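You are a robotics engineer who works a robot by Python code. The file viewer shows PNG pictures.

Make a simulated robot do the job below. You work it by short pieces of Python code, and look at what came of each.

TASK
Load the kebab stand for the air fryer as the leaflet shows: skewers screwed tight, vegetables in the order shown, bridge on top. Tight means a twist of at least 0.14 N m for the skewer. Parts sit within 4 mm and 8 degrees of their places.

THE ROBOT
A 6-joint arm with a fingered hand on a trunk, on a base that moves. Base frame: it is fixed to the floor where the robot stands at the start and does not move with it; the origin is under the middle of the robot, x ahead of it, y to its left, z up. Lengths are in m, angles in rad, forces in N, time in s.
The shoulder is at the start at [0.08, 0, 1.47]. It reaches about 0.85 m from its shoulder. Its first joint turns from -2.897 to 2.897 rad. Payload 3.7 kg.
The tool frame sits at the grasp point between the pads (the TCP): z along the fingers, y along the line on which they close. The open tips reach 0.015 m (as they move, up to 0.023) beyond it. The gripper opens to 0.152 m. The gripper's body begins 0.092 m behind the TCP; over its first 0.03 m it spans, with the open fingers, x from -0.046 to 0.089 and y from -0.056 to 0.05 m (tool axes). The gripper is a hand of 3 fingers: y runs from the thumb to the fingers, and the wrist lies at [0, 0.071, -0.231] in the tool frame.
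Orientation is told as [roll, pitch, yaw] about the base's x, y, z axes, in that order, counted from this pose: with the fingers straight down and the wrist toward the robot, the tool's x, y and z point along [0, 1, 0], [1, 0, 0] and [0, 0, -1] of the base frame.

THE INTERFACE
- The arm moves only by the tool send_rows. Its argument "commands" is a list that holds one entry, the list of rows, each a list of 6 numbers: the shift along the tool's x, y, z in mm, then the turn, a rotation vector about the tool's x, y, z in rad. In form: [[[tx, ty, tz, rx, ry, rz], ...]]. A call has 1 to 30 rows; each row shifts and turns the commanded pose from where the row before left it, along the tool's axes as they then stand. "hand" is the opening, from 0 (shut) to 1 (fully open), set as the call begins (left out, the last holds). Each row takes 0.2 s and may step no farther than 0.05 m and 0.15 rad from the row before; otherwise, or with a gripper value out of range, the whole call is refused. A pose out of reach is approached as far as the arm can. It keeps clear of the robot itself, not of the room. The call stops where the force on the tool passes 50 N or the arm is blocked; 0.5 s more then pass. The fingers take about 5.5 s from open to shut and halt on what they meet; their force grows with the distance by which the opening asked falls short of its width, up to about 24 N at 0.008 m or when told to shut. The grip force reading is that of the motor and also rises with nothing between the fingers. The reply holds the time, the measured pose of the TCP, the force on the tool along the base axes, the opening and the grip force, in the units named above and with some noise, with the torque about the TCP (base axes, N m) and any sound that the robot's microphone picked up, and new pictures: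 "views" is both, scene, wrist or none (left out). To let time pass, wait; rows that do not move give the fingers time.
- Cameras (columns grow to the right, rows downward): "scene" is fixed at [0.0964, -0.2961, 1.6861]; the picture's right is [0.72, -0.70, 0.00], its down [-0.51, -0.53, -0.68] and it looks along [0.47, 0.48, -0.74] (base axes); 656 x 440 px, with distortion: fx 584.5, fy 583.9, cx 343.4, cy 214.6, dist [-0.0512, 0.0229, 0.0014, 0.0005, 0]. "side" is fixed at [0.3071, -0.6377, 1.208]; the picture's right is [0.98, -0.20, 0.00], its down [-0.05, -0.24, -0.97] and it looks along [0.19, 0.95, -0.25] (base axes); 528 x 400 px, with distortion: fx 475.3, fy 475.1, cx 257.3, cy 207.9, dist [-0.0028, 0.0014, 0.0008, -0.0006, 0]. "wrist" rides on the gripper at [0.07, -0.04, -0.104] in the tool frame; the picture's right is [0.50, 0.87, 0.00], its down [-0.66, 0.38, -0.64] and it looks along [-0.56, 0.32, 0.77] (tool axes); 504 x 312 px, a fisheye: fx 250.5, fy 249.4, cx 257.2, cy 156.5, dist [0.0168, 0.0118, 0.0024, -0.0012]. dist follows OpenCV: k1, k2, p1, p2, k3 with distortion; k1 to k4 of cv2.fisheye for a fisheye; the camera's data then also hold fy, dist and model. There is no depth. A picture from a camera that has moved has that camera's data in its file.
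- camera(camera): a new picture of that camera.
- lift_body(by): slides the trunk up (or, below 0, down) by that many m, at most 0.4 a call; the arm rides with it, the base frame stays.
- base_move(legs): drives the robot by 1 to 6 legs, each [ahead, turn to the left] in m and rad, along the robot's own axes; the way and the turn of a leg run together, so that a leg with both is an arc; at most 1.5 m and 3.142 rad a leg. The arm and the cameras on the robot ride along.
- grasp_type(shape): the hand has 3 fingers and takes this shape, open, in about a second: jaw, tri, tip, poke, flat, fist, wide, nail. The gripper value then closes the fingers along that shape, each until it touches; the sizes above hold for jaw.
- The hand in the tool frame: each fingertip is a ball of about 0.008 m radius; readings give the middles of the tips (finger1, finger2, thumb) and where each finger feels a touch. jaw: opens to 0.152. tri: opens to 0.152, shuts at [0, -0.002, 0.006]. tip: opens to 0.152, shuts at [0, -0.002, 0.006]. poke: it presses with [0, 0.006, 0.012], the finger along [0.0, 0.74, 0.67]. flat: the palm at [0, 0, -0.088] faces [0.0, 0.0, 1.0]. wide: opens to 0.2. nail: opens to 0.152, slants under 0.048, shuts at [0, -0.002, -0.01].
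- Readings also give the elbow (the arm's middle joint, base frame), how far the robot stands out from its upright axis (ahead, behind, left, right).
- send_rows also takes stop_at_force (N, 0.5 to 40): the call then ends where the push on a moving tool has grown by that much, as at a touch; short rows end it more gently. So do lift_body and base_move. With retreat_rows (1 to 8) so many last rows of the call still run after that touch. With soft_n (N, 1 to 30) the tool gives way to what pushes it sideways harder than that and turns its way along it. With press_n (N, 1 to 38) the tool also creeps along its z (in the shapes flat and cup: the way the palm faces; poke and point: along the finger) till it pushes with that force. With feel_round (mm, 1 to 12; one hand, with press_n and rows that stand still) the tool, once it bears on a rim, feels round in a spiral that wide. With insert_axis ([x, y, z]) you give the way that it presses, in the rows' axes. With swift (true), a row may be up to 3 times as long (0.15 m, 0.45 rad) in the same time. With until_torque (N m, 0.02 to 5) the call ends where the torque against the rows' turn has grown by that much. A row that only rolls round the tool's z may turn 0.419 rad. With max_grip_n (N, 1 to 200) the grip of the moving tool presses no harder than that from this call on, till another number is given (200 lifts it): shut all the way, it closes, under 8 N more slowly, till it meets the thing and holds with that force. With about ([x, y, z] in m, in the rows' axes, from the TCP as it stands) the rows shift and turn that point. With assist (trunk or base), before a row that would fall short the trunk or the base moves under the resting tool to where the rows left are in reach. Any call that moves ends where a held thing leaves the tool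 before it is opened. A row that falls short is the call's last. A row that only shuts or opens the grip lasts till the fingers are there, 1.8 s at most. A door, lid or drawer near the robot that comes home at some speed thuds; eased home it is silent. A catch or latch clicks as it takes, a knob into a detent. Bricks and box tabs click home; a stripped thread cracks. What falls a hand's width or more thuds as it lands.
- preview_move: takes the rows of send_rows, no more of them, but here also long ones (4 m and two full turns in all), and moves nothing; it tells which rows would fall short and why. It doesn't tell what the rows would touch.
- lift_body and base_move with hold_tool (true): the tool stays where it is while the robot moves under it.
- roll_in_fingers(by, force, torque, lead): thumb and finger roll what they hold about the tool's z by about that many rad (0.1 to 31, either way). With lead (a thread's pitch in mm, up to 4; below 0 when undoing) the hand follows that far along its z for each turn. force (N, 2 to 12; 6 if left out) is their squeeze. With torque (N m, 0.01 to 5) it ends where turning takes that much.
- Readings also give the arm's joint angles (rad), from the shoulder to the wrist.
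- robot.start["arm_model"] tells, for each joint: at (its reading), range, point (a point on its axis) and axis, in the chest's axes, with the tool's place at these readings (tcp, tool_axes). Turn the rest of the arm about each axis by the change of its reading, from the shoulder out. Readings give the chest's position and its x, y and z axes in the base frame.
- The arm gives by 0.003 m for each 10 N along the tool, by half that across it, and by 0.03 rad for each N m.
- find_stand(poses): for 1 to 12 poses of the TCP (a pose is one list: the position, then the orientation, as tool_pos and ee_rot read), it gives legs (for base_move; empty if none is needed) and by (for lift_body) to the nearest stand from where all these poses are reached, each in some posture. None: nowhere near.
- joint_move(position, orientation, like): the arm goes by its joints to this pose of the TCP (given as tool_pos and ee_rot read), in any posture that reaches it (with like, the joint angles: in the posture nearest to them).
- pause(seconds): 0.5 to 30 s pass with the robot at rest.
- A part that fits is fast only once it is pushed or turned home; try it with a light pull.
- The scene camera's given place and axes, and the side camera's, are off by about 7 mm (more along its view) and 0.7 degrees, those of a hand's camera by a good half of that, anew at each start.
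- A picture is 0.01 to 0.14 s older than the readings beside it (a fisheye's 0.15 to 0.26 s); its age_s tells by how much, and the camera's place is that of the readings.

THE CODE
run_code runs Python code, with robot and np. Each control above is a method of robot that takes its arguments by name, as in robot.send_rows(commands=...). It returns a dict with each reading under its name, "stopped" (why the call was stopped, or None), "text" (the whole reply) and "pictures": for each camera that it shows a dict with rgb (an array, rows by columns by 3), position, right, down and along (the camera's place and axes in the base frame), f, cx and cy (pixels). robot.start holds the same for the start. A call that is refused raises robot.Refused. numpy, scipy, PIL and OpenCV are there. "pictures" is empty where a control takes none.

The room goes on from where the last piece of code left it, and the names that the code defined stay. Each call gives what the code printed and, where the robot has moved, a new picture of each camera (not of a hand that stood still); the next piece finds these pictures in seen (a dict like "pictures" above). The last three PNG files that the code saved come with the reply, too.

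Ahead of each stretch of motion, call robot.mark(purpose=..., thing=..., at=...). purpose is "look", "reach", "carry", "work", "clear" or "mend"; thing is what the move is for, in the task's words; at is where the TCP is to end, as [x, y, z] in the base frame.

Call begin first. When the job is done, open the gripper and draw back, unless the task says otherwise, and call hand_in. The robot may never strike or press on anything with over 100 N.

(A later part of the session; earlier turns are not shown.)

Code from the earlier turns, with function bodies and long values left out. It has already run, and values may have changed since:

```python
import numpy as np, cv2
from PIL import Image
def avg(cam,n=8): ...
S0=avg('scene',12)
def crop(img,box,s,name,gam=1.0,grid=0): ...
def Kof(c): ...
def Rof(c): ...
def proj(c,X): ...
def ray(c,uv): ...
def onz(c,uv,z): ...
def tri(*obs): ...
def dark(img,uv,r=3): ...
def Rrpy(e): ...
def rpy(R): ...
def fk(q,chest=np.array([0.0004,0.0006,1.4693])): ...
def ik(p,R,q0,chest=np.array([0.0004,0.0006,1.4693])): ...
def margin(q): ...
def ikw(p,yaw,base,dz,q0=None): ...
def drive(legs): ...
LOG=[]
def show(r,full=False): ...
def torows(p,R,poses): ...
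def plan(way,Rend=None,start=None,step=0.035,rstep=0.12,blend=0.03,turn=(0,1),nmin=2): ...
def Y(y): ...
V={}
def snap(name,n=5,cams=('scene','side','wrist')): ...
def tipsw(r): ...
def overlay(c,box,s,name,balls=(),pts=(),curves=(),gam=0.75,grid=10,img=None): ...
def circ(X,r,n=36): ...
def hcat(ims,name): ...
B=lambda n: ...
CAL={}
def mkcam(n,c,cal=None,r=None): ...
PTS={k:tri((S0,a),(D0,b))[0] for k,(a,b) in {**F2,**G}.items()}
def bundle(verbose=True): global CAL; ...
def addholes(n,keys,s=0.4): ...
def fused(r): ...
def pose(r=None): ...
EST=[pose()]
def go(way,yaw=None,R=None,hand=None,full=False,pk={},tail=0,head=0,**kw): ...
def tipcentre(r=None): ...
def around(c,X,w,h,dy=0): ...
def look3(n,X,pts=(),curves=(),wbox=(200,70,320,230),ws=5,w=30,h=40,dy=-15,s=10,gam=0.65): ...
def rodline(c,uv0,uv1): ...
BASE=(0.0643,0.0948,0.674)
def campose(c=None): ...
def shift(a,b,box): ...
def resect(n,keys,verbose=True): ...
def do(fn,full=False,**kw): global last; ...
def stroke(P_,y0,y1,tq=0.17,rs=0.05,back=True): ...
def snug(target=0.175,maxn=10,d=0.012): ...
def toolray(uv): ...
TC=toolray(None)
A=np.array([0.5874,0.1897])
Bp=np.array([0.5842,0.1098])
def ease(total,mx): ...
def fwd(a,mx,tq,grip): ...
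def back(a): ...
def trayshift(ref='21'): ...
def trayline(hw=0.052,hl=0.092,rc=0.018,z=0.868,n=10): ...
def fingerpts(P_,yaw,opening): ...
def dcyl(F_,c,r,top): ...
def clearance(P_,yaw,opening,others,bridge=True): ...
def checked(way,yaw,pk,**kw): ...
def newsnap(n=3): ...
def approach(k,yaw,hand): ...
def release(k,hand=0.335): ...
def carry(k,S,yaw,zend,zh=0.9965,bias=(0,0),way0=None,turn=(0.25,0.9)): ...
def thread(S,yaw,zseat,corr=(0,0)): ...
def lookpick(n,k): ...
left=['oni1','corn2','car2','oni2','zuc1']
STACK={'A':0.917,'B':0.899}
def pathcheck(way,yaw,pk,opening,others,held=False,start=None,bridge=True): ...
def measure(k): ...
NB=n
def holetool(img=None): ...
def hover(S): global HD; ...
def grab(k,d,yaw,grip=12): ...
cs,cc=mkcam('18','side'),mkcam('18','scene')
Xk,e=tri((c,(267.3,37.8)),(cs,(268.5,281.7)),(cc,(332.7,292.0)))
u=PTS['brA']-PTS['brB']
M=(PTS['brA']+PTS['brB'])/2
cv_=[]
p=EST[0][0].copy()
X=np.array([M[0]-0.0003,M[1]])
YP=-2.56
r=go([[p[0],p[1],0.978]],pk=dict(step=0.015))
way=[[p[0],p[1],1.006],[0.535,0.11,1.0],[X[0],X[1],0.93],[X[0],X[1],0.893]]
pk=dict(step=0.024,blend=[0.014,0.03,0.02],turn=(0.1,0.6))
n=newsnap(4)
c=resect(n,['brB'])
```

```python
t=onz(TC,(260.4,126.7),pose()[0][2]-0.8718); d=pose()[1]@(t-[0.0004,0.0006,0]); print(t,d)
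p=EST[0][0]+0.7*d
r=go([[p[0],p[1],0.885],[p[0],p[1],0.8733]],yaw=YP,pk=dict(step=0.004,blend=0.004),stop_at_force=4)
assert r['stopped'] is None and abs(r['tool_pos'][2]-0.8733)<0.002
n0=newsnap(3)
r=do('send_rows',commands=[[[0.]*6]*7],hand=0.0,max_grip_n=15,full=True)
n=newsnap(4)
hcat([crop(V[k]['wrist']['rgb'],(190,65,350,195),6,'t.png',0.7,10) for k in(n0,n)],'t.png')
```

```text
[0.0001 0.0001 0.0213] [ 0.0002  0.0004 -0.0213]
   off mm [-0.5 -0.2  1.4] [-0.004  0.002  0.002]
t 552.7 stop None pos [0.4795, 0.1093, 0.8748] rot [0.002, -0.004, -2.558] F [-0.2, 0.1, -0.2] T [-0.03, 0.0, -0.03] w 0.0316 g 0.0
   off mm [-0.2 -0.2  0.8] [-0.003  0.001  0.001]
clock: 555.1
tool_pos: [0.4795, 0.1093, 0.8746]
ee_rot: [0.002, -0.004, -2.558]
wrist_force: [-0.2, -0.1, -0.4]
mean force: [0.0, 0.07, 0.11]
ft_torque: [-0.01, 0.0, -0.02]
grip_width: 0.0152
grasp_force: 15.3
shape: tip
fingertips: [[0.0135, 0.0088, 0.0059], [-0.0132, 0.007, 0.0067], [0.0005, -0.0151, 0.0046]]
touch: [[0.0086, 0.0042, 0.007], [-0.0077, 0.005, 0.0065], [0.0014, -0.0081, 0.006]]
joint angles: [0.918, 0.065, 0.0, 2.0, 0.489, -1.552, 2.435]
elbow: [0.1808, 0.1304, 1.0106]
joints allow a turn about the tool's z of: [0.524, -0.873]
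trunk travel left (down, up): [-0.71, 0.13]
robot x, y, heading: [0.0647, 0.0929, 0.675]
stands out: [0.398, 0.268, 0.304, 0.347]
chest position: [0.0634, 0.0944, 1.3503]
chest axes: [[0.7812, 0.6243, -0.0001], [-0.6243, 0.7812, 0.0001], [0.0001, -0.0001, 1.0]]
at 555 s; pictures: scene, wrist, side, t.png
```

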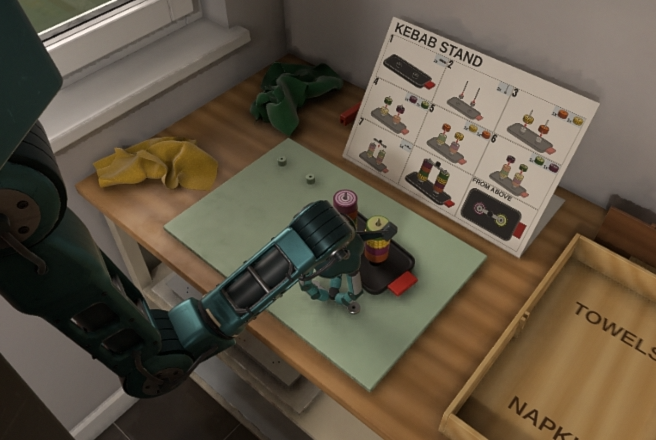

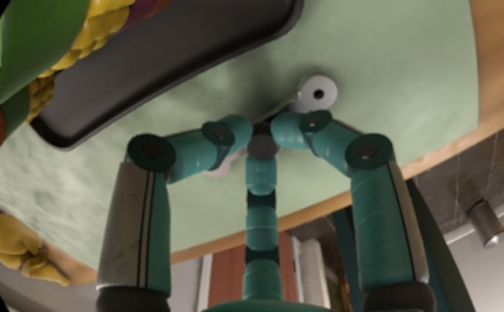

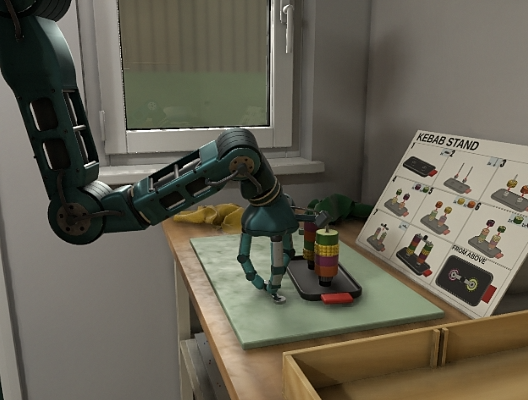

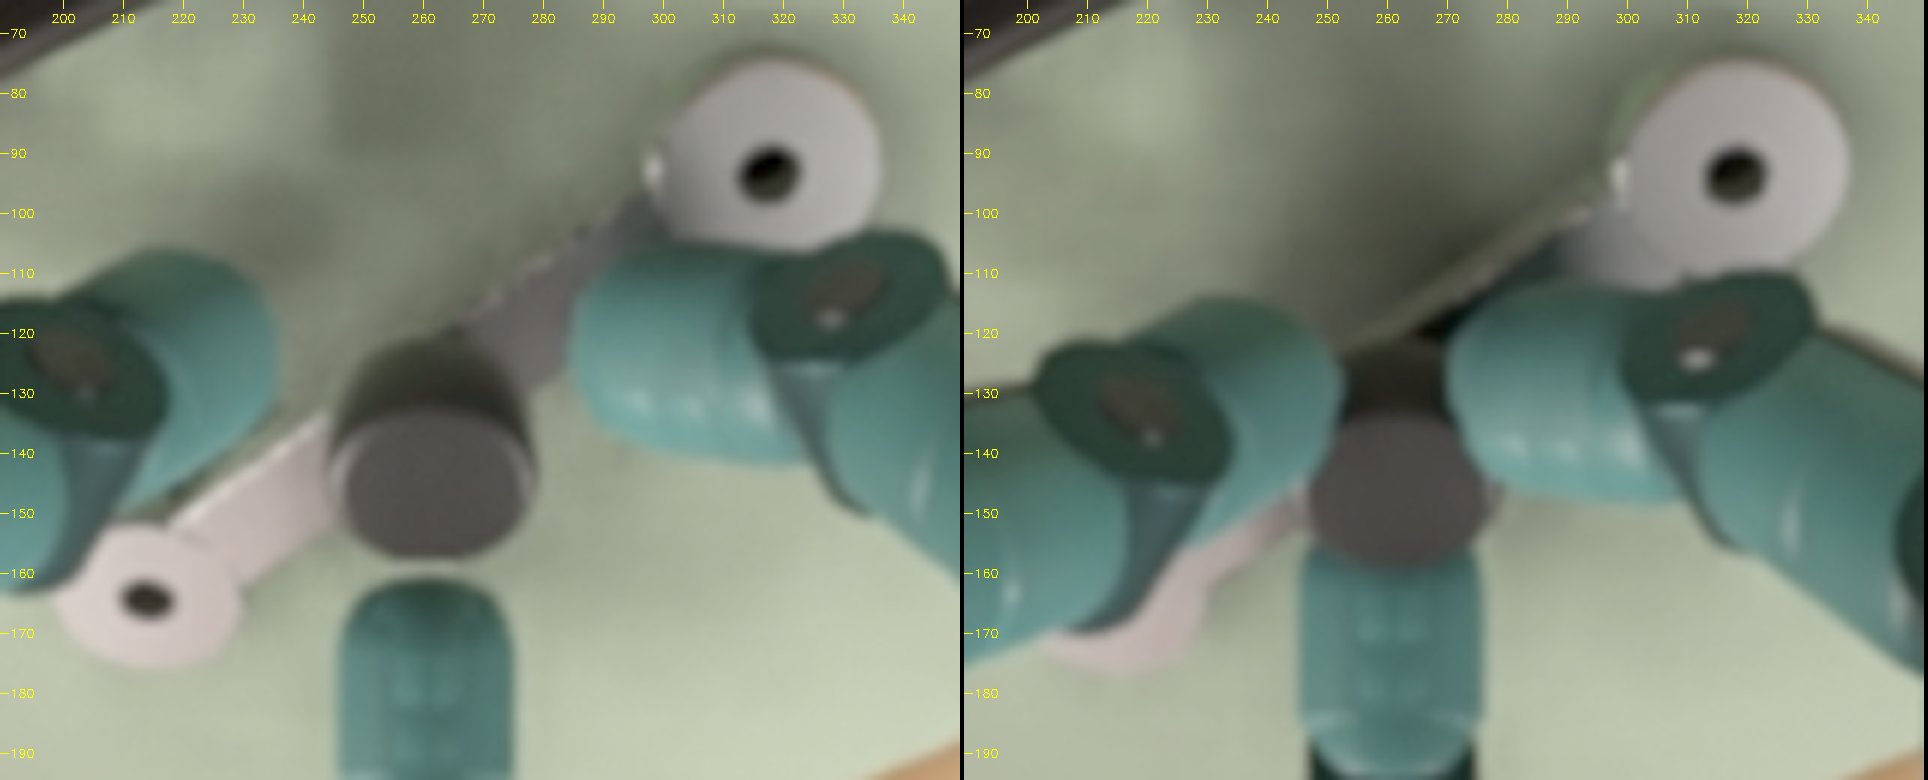

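```python
uB=dark(V[n]['wrist']['rgb'],(318.2,93.8),8); uB0=dark(V[n0]['wrist']['rgb'],(317.8,93.5),8); uA0=dark(V[n0]['wrist']['rgb'],(214,164.4),7); print(uB,uB0,uA0)
NG=n; uB=np.array([318.2,93.8]); uA=uA0+[0.4,0.4]
for z in (0.016,0.017,0.018,0.019):
    tA,tB=onz(TC,uA,z),onz(TC,uB,z); print(z,tA,tB,np.linalg.norm(tA-tB))
tA,tB=onz(TC,uA,0.017),onz(TC,uB,0.017); pm,Rm=pose(); print('world',pm+Rm@tA,pm+Rm@tB,PTS['brA'],PTS['brB'])
u=Y(0)@(tA-tB); YQ=(np.arctan2(*(A-Bp)[::-1])-np.arctan2(u[1],u[0])+np.pi)%(2*np.pi)-np.pi; print('yaw',YQ)
TQ=(A+Bp)/2-(Y(YQ)@((tA+tB)/2))[:2]+[-0.0007,0]; print(TQ)
p=EST[0][0].copy()
way=[[p[0],p[1],0.955],[0.52,0.125,1.016],[TQ[0],TQ[1],1.016],[TQ[0],TQ[1],1.001]]; pk=dict(step=0.022,blend=[0.025,0.025,0.012],turn=(0.3,0.85))
pathcheck(way,YQ,pk,0.018,[],bridge=False)
assert -2.9<YQ<-2.75
robot.mark(purpose='carry',thing='bridge',at=[float(TQ[0]),float(TQ[1]),0.979])
checked(way,YQ,pk,tail=2)
n=newsnap(6)
def lookbridge(n):
    pm,Rm=pose(V[n]['last']); pts=[[*A,0.972],[*Bp,0.972]]; cv_=[circ([*A,pm[2]-0.017],0.003,12),circ([*Bp,pm[2]-0.017],0.003,12)]
    overlay(mkcam(n,'wrist'),(170,40,360,195),7,'a.png',pts=pts,curves=cv_+[circ([*A,0.956],0.0205),circ([*Bp,0.956],0.0195)])
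    hcat([overlay(mkcam(n,'side'),(295,195,345,245),16,'t.png',pts=pts+[[*A,pm[2]-0.017],[*Bp,pm[2]-0.017]]),overlay(mkcam(n,'scene'),(325,170,400,240),12,'t.png',pts=pts+[[*A,pm[2]-0.017],[*Bp,pm[2]-0.017]])],'t.png')
lookbridge(n)
```

```text
[318.0231  93.7031] [317.5686  93.4651] [214.1157 164.5424]
0.016 [-0.0373 -0.0129  0.016 ] [0.0372 0.0145 0.016 ] 0.07938862014477226
0.017 [-0.0382 -0.0127  0.017 ] [0.0369 0.015  0.017 ] 0.08004491848740741
0.018 [-0.0391 -0.0124  0.018 ] [0.0366 0.0155 0.018 ] 0.08070121683004255
0.019 [-0.04   -0.0122  0.019 ] [0.0364 0.016  0.019 ] 0.08135751517267772
world [0.4692 0.1479 0.8574] [0.4874 0.0699 0.8577] [0.4714 0.148  0.8576] [0.4893 0.0702 0.8576]
yaw -2.8284418352926597
[0.5864 0.1495]
13 rows; q6 -1.901 {'rodA': 29, 'rodB': 20, 'stB': 22}
   off mm [ 0.   0.  -0.2] [ 0.001 -0.001 -0.   ]
t 558.2 stop None pos [0.5862, 0.1495, 1.0004] rot [0.0, 0.001, -2.828] F [0.6, 0.0, -1.5] T [-0.01, 0.01, -0.02] w 0.0152 g 14.9
at 558 s; pictures: scene, wrist, side, a.png, t.png
```

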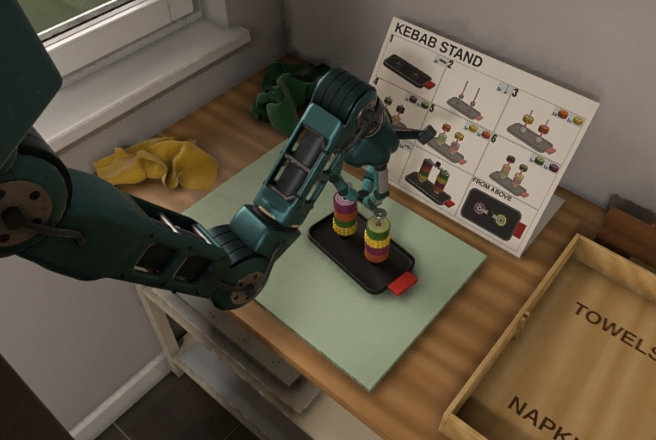

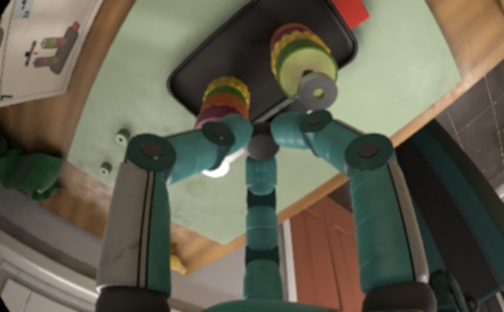

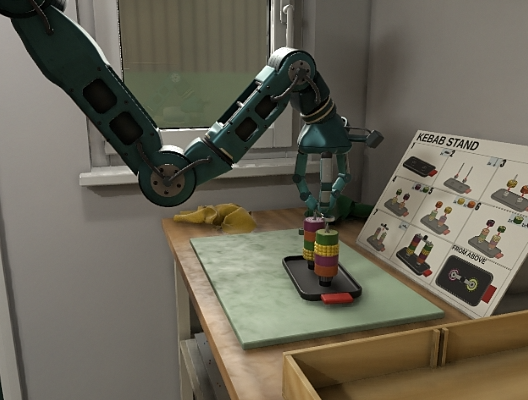

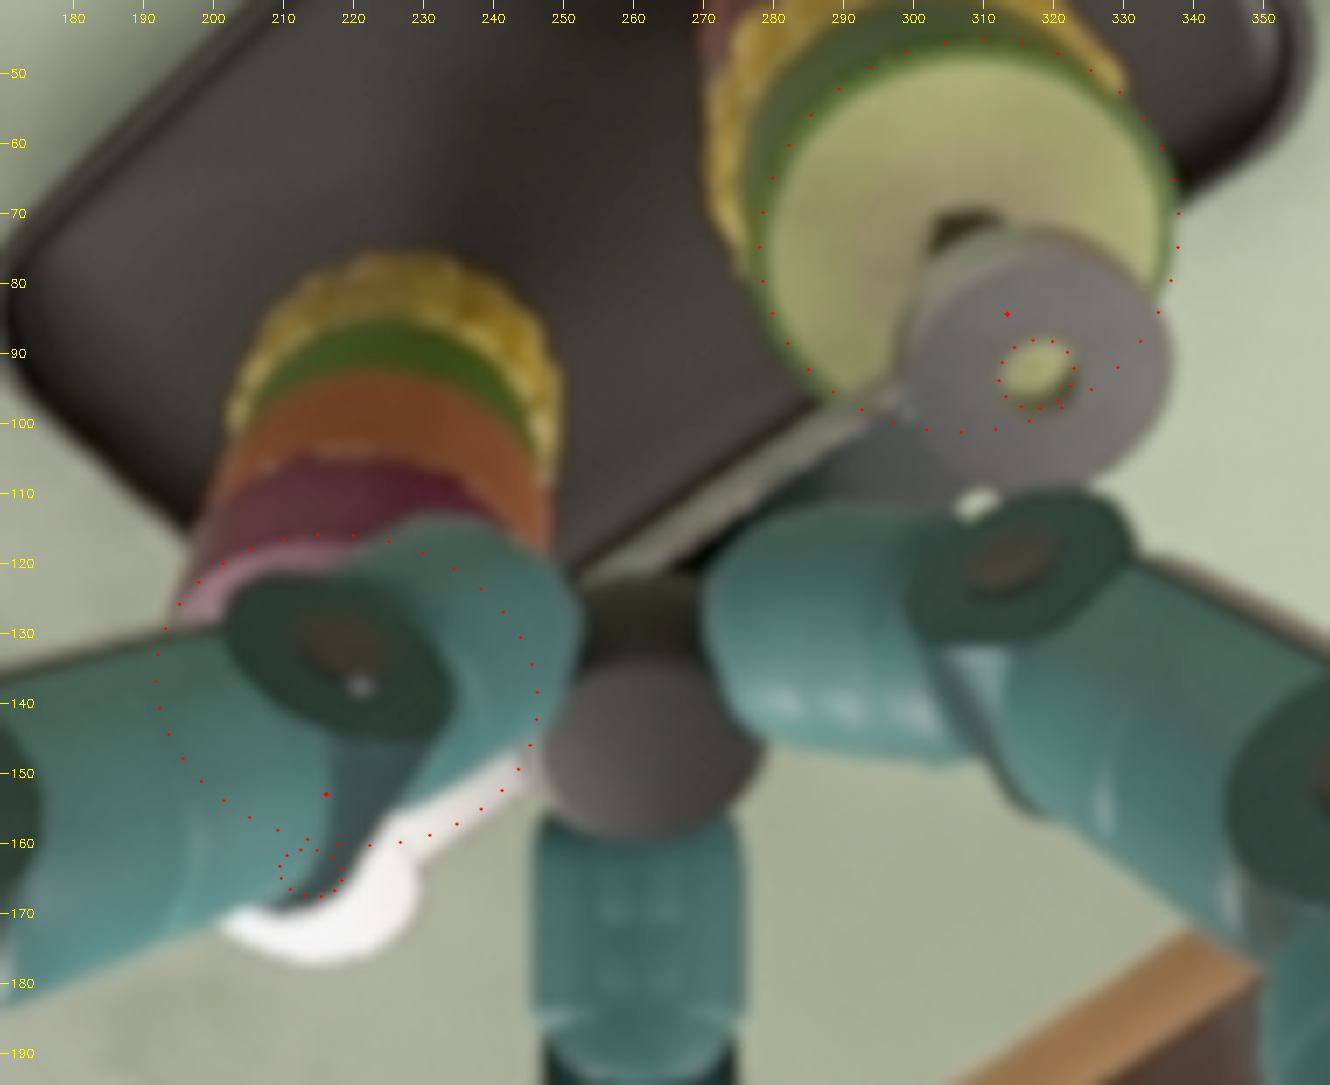

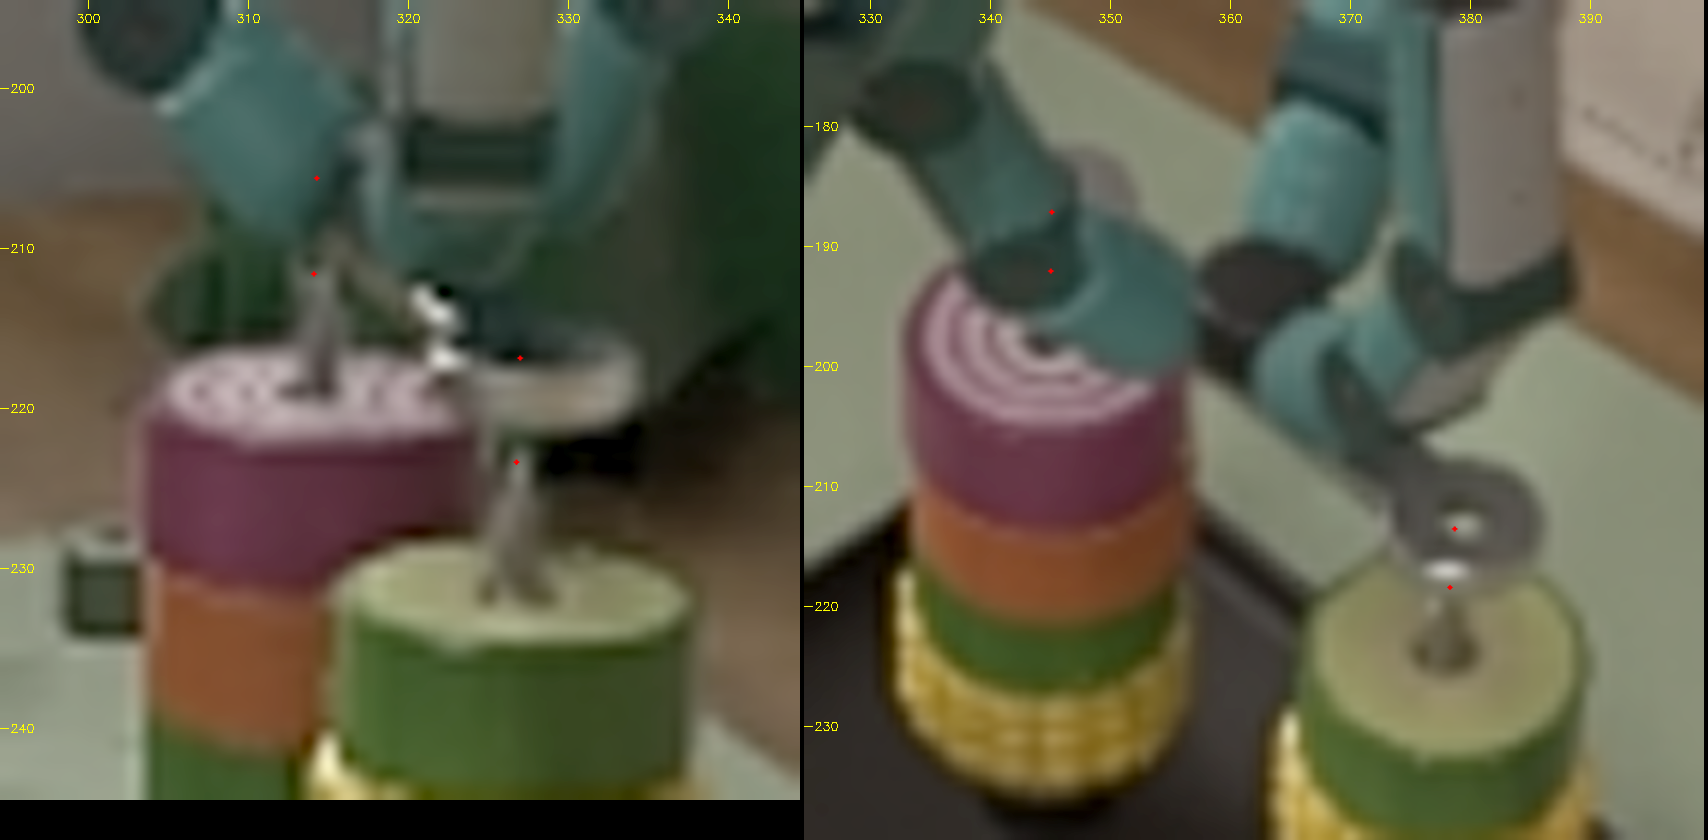

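```python
p,R=EST[0]; corr=np.array([-0.0005,0.0010])
zs=[p[2]-0.0007,p[2]-0.002]
while zs[-1]>0.9755: zs.append(zs[-1]-0.002)
poses=[(np.array([p[0]+corr[0]*f,p[1]+corr[1]*f,z]),Y(YQ)) for z,f in zip(zs,[0.6]+[1]*40)]
r=do('send_rows',commands=[torows(p,R,poses)],stop_at_force=4.5,full=True)
n=newsnap(6); lookbridge(n); print(trayshift())
```

```text
off mm [ 0.2 -0.6  0. ] [ 0.001 -0.002 -0.   ]
clock: 561.7
tool_pos: [0.5862, 0.15, 0.9776]
ee_rot: [0.0, 0.001, -2.828]
wrist_force: [-0.6, 0.5, 0.6]
ft_torque: [-0.04, 0.03, 0.02]
grip_width: 0.0152
grasp_force: 14.5
shape: tip
fingertips: [[0.0135, 0.0088, 0.0059], [-0.0132, 0.007, 0.0067], [0.0005, -0.0151, 0.0046]]
touch: [[0.0094, 0.005, 0.0069], [-0.0081, 0.0047, 0.0055], [0.0008, -0.0084, 0.0052]]
joint angles: [0.716, 0.442, 0.0, 1.88, 0.227, -1.651, 2.885]
elbow: [0.3041, 0.1366, 1.0568]
joints allow a turn about the tool's z of: [0.0, -1.047]
trunk travel left (down, up): [-0.71, 0.13]
robot x, y, heading: [0.0647, 0.0929, 0.675]
stands out: [0.505, 0.268, 0.304, 0.391]
chest position: [0.063, 0.0944, 1.3503]
chest axes: [[0.7812, 0.6243, 0.0002], [-0.6243, 0.7812, -0.0001], [-0.0002, -0.0001, 1.0]]
stopped in row 14: the force on the tool changed by as much as was asked; the commanded pose now lies on the row's line, as far along as the tool got
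[ 0.03 -0.18]
at 562 s; pictures: scene, wrist, side, a.png, t.png
```

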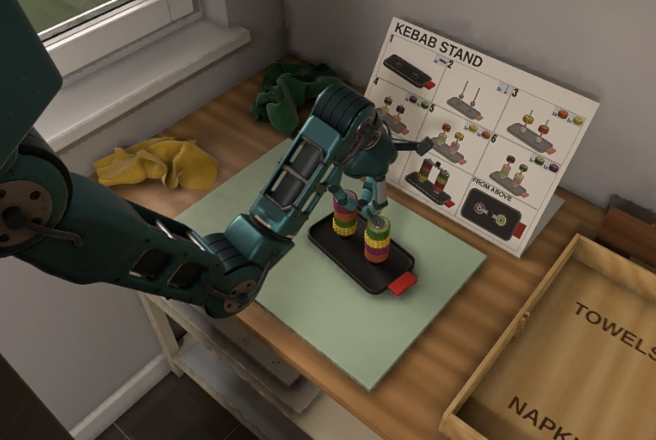

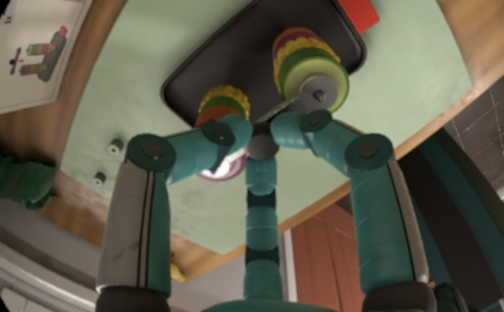

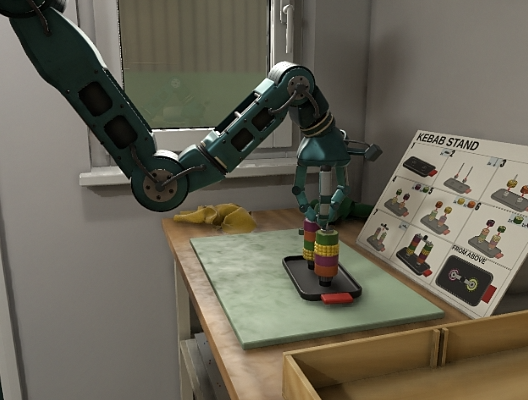

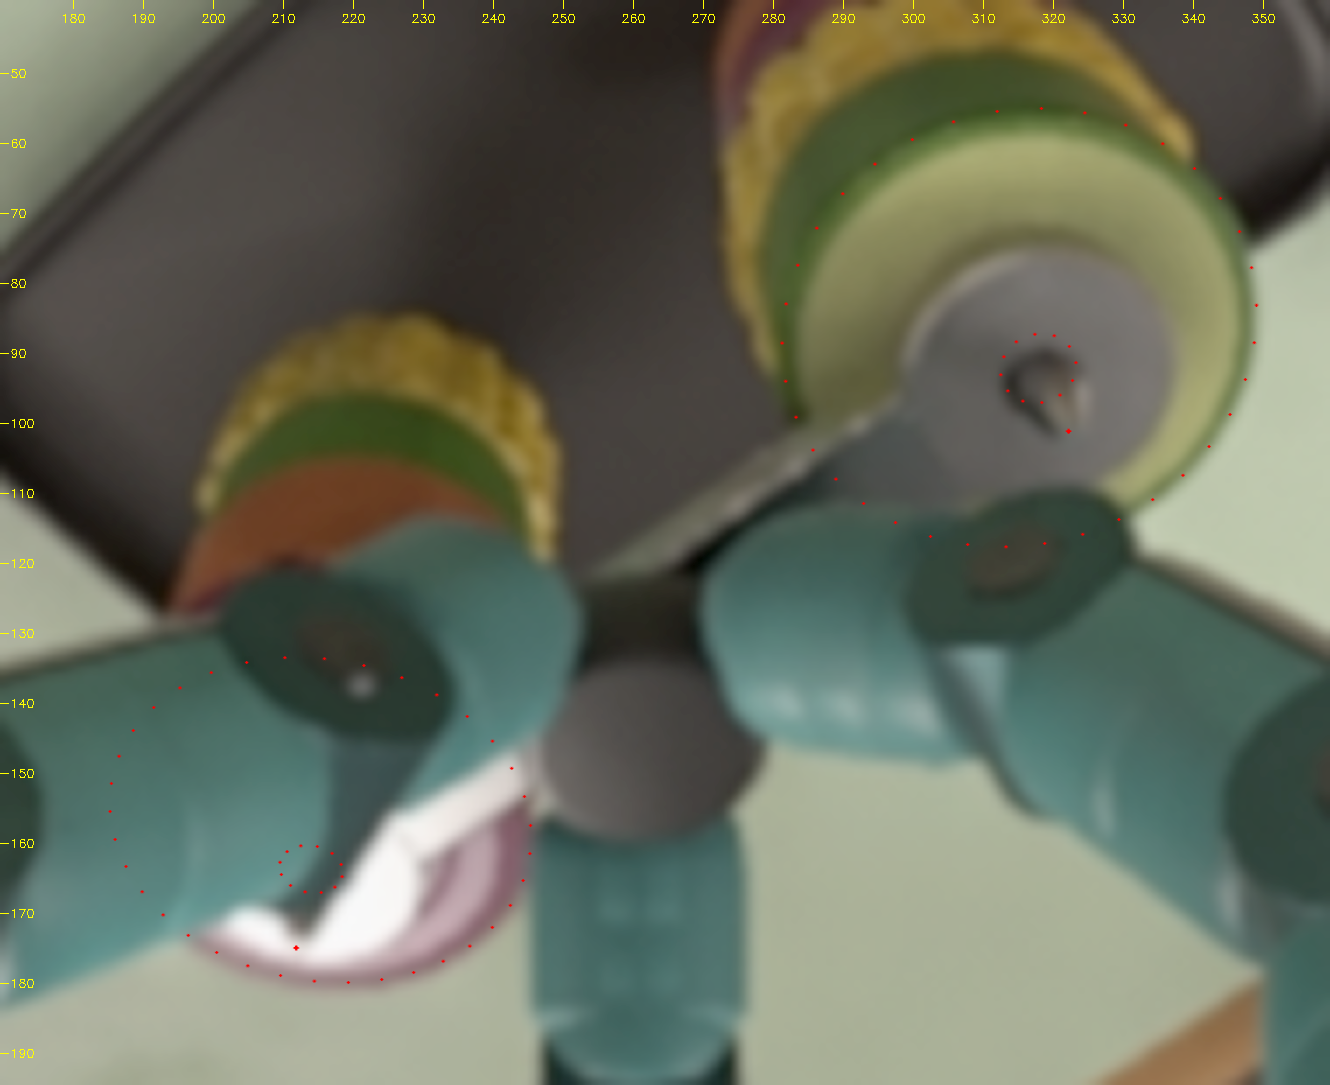

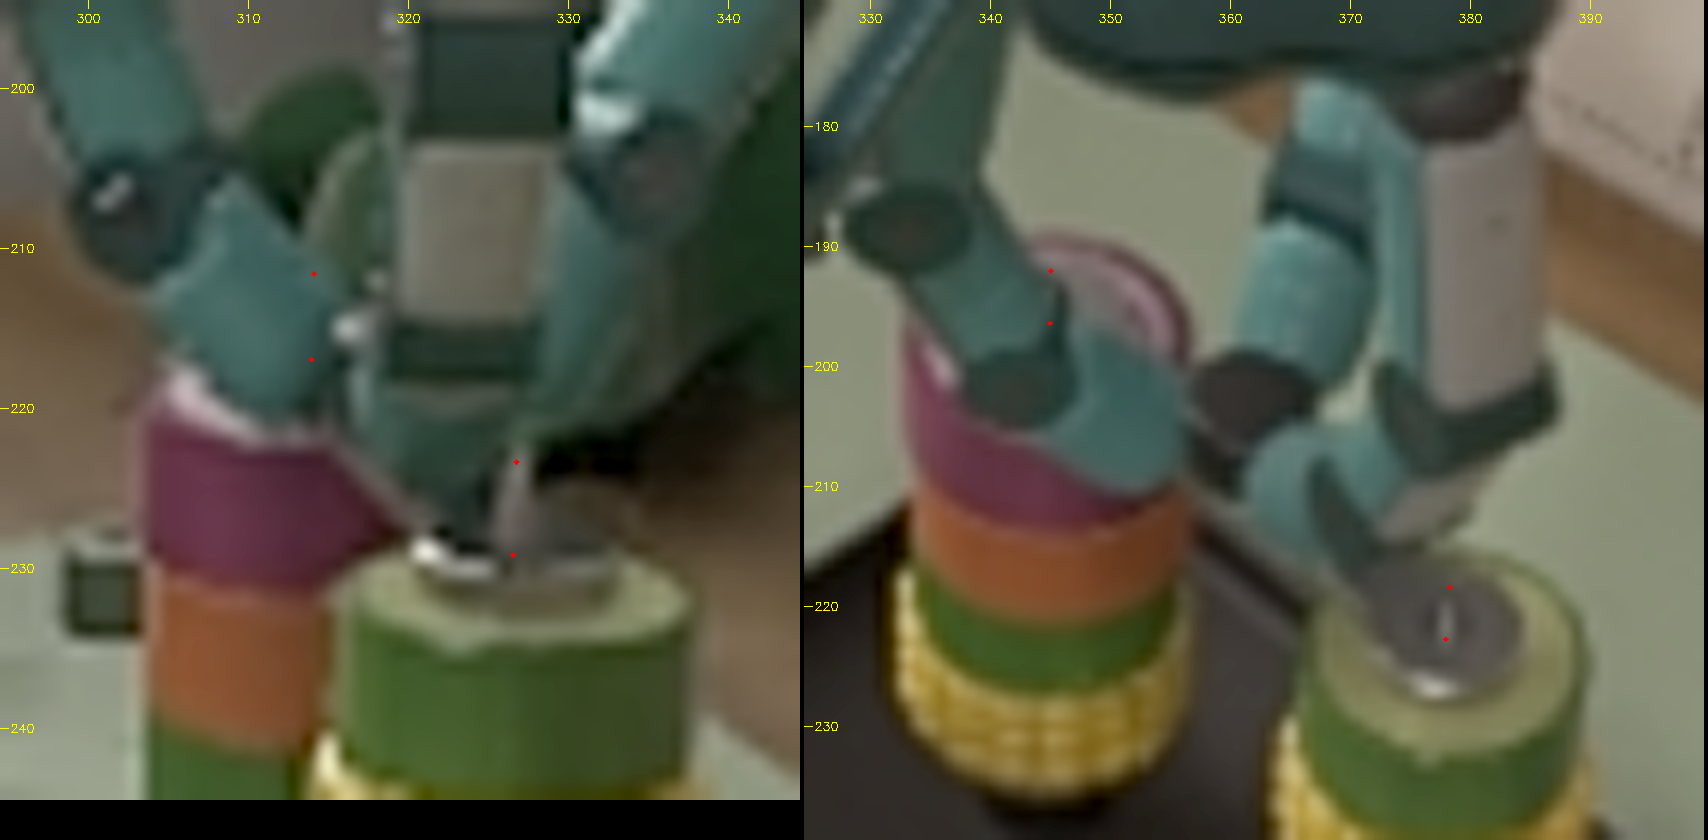

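```python
robot.mark(purpose='clear',thing='bridge',at=[0.55,0.33,1.07])
r=do('send_rows',commands=[[[0.]*6]],hand=0.17); print(r.get('touch'))
assert r['grip_width']>0.022
p=EST[0][0].copy()
r=go([[p[0],p[1],1.0]],pk=dict(step=0.012)); assert r['stopped'] is None
checked([[p[0],p[1],1.05],[0.55,0.33,1.07]],-2.25,dict(step=0.028,blend=0.025,turn=(0.0,0.8)),hand=0.6)
n=newsnap(10)
cs,cc=mkcam(n,'side'),mkcam(n,'scene')
cv_=[circ([*S,0.881+0.0185*i],0.02,20) for S in(A,Bp) for i in (0,4)]
hcat([crop(cs['rgb'],(275,195,375,312),8,'t.png',0.75),crop(cc['rgb'],(300,150,470,305),6,'t.png',0.75)],'a.png')
df=np.abs(cc['rgb'].astype(float)/cc['rgb'][:,450:].mean()-S0['rgb']/S0['rgb'][:,450:].mean()).sum(2); Image.fromarray(np.clip(df*200,0,255).astype(np.uint8)).resize((1312,880)).save('t.png')
print([l for fn,kw,r in LOG for l in r['text'].split('\n') if any(w in l.lower() for w in('sound','heard','thud','crack','click'))])
```

```text
off mm [ 0.2 -0.3 -0.4] [ 0.001  0.    -0.   ]
t 562.8 stop None pos [0.5863, 0.1501, 0.9773] rot [0.0, 0.001, -2.828] F [0.0, -1.2, 0.3] T [-0.01, -0.02, 0.0] w 0.0261 g 0.1
None
   off mm [-0.7  0.1  0.1] [ 0.001 -0.    -0.   ]
t 563.5 stop None pos [0.5854, 0.1504, 0.9999] rot [0.0, 0.001, -2.828] F [-0.3, -0.2, -0.4] T [0.01, -0.01, -0.01] w 0.0247 g 0.0
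   off mm [ 1.  -0.2  0.1] [-0.002  0.003 -0.001]
t 566.2 stop None pos [0.5513, 0.3298, 1.0698] rot [-0.002, -0.003, -2.251] F [0.1, -0.7, -0.5] T [0.01, -0.01, -0.02] w 0.0907 g 0.1
[]
at 566 s; pictures: scene, wrist, side, a.png, t.png
```

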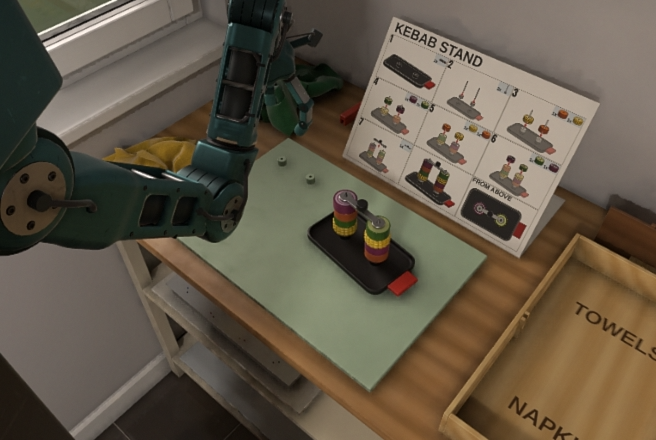

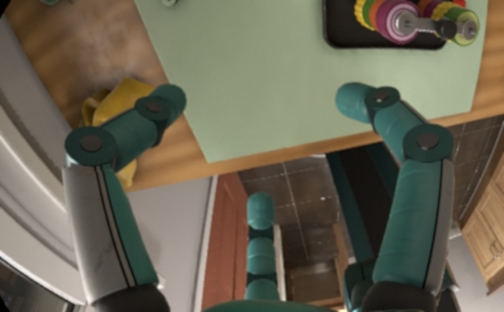

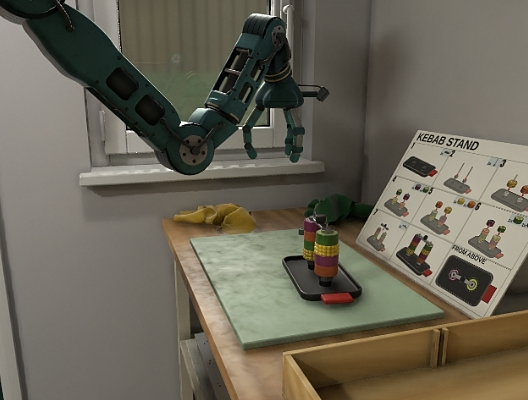

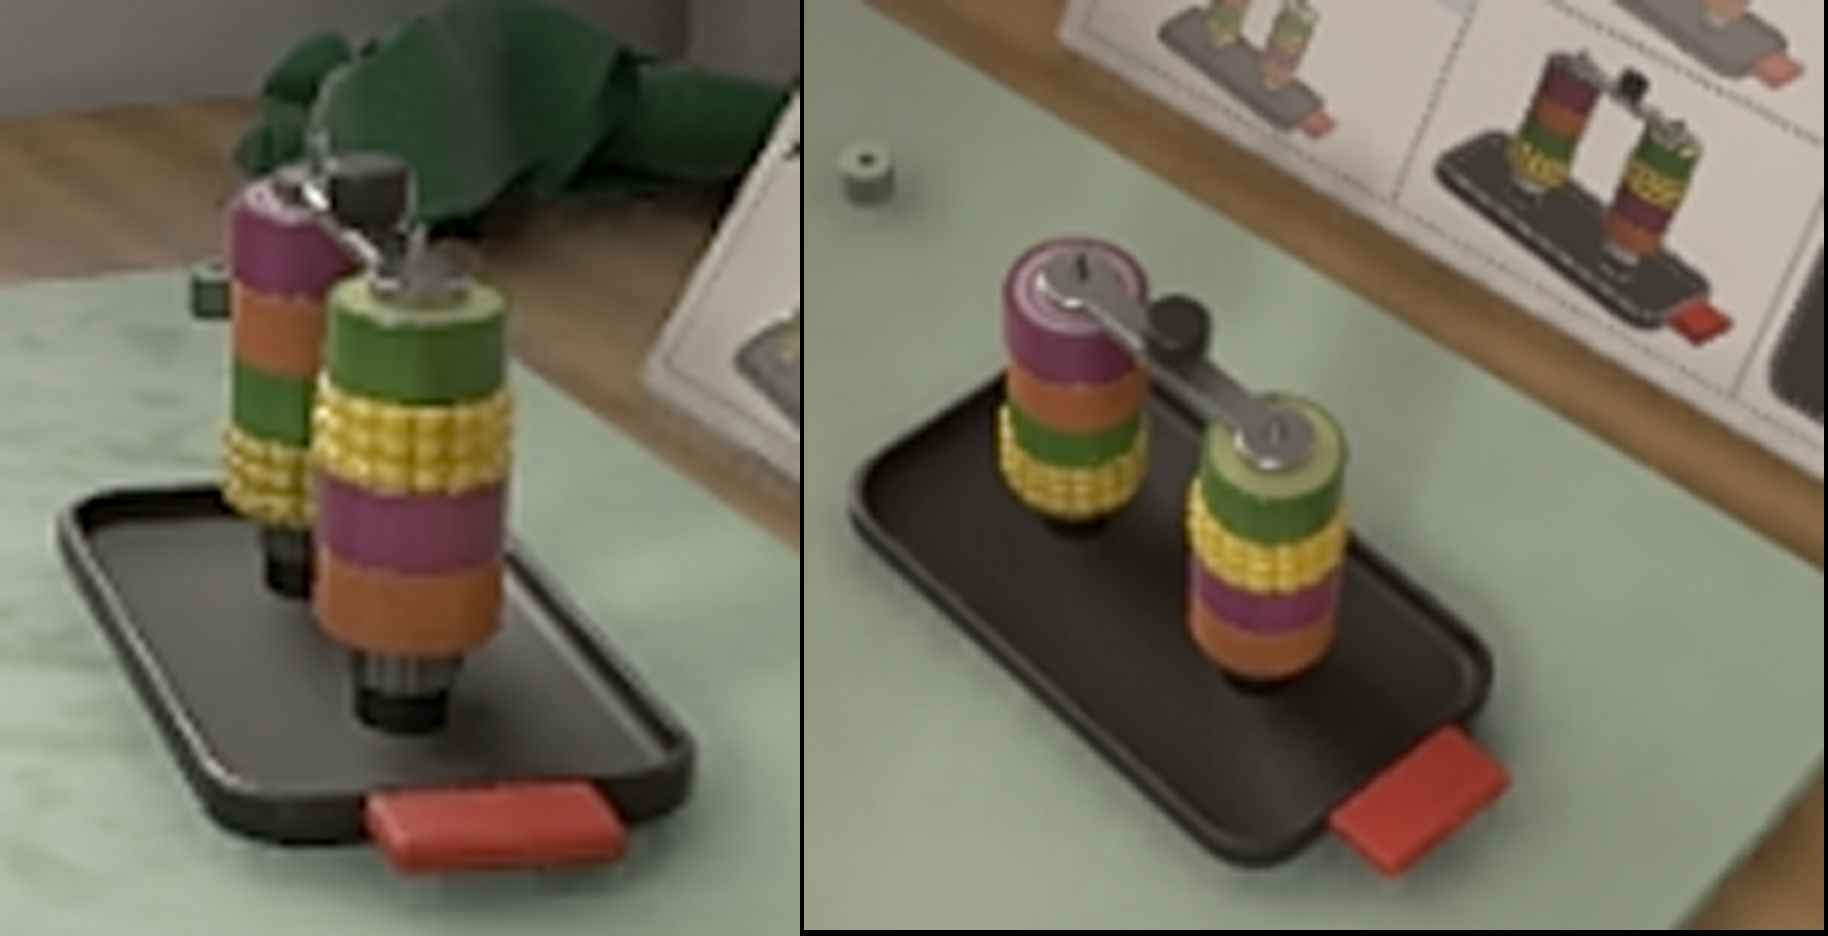

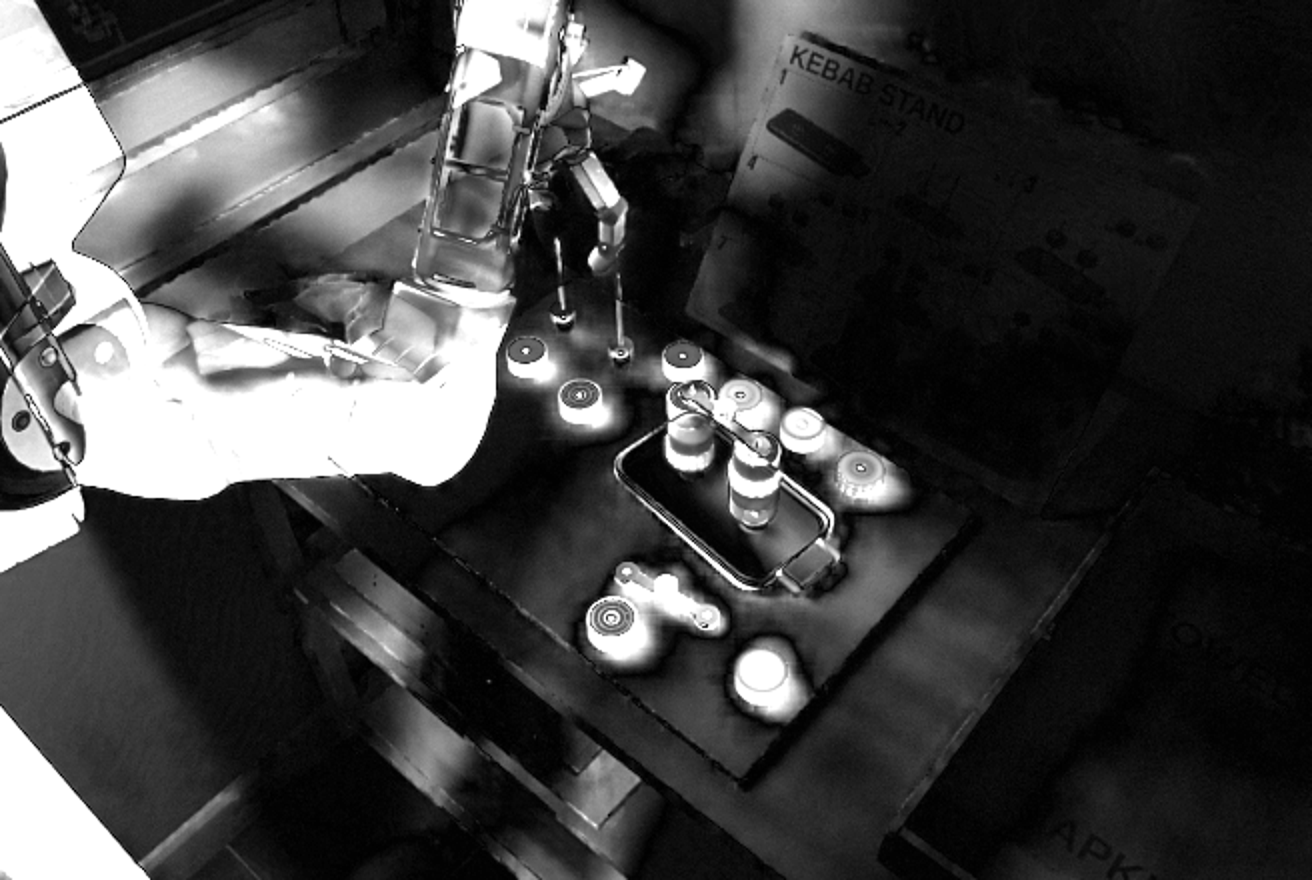

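Request:
hand_in()

```text
Handed in.
```

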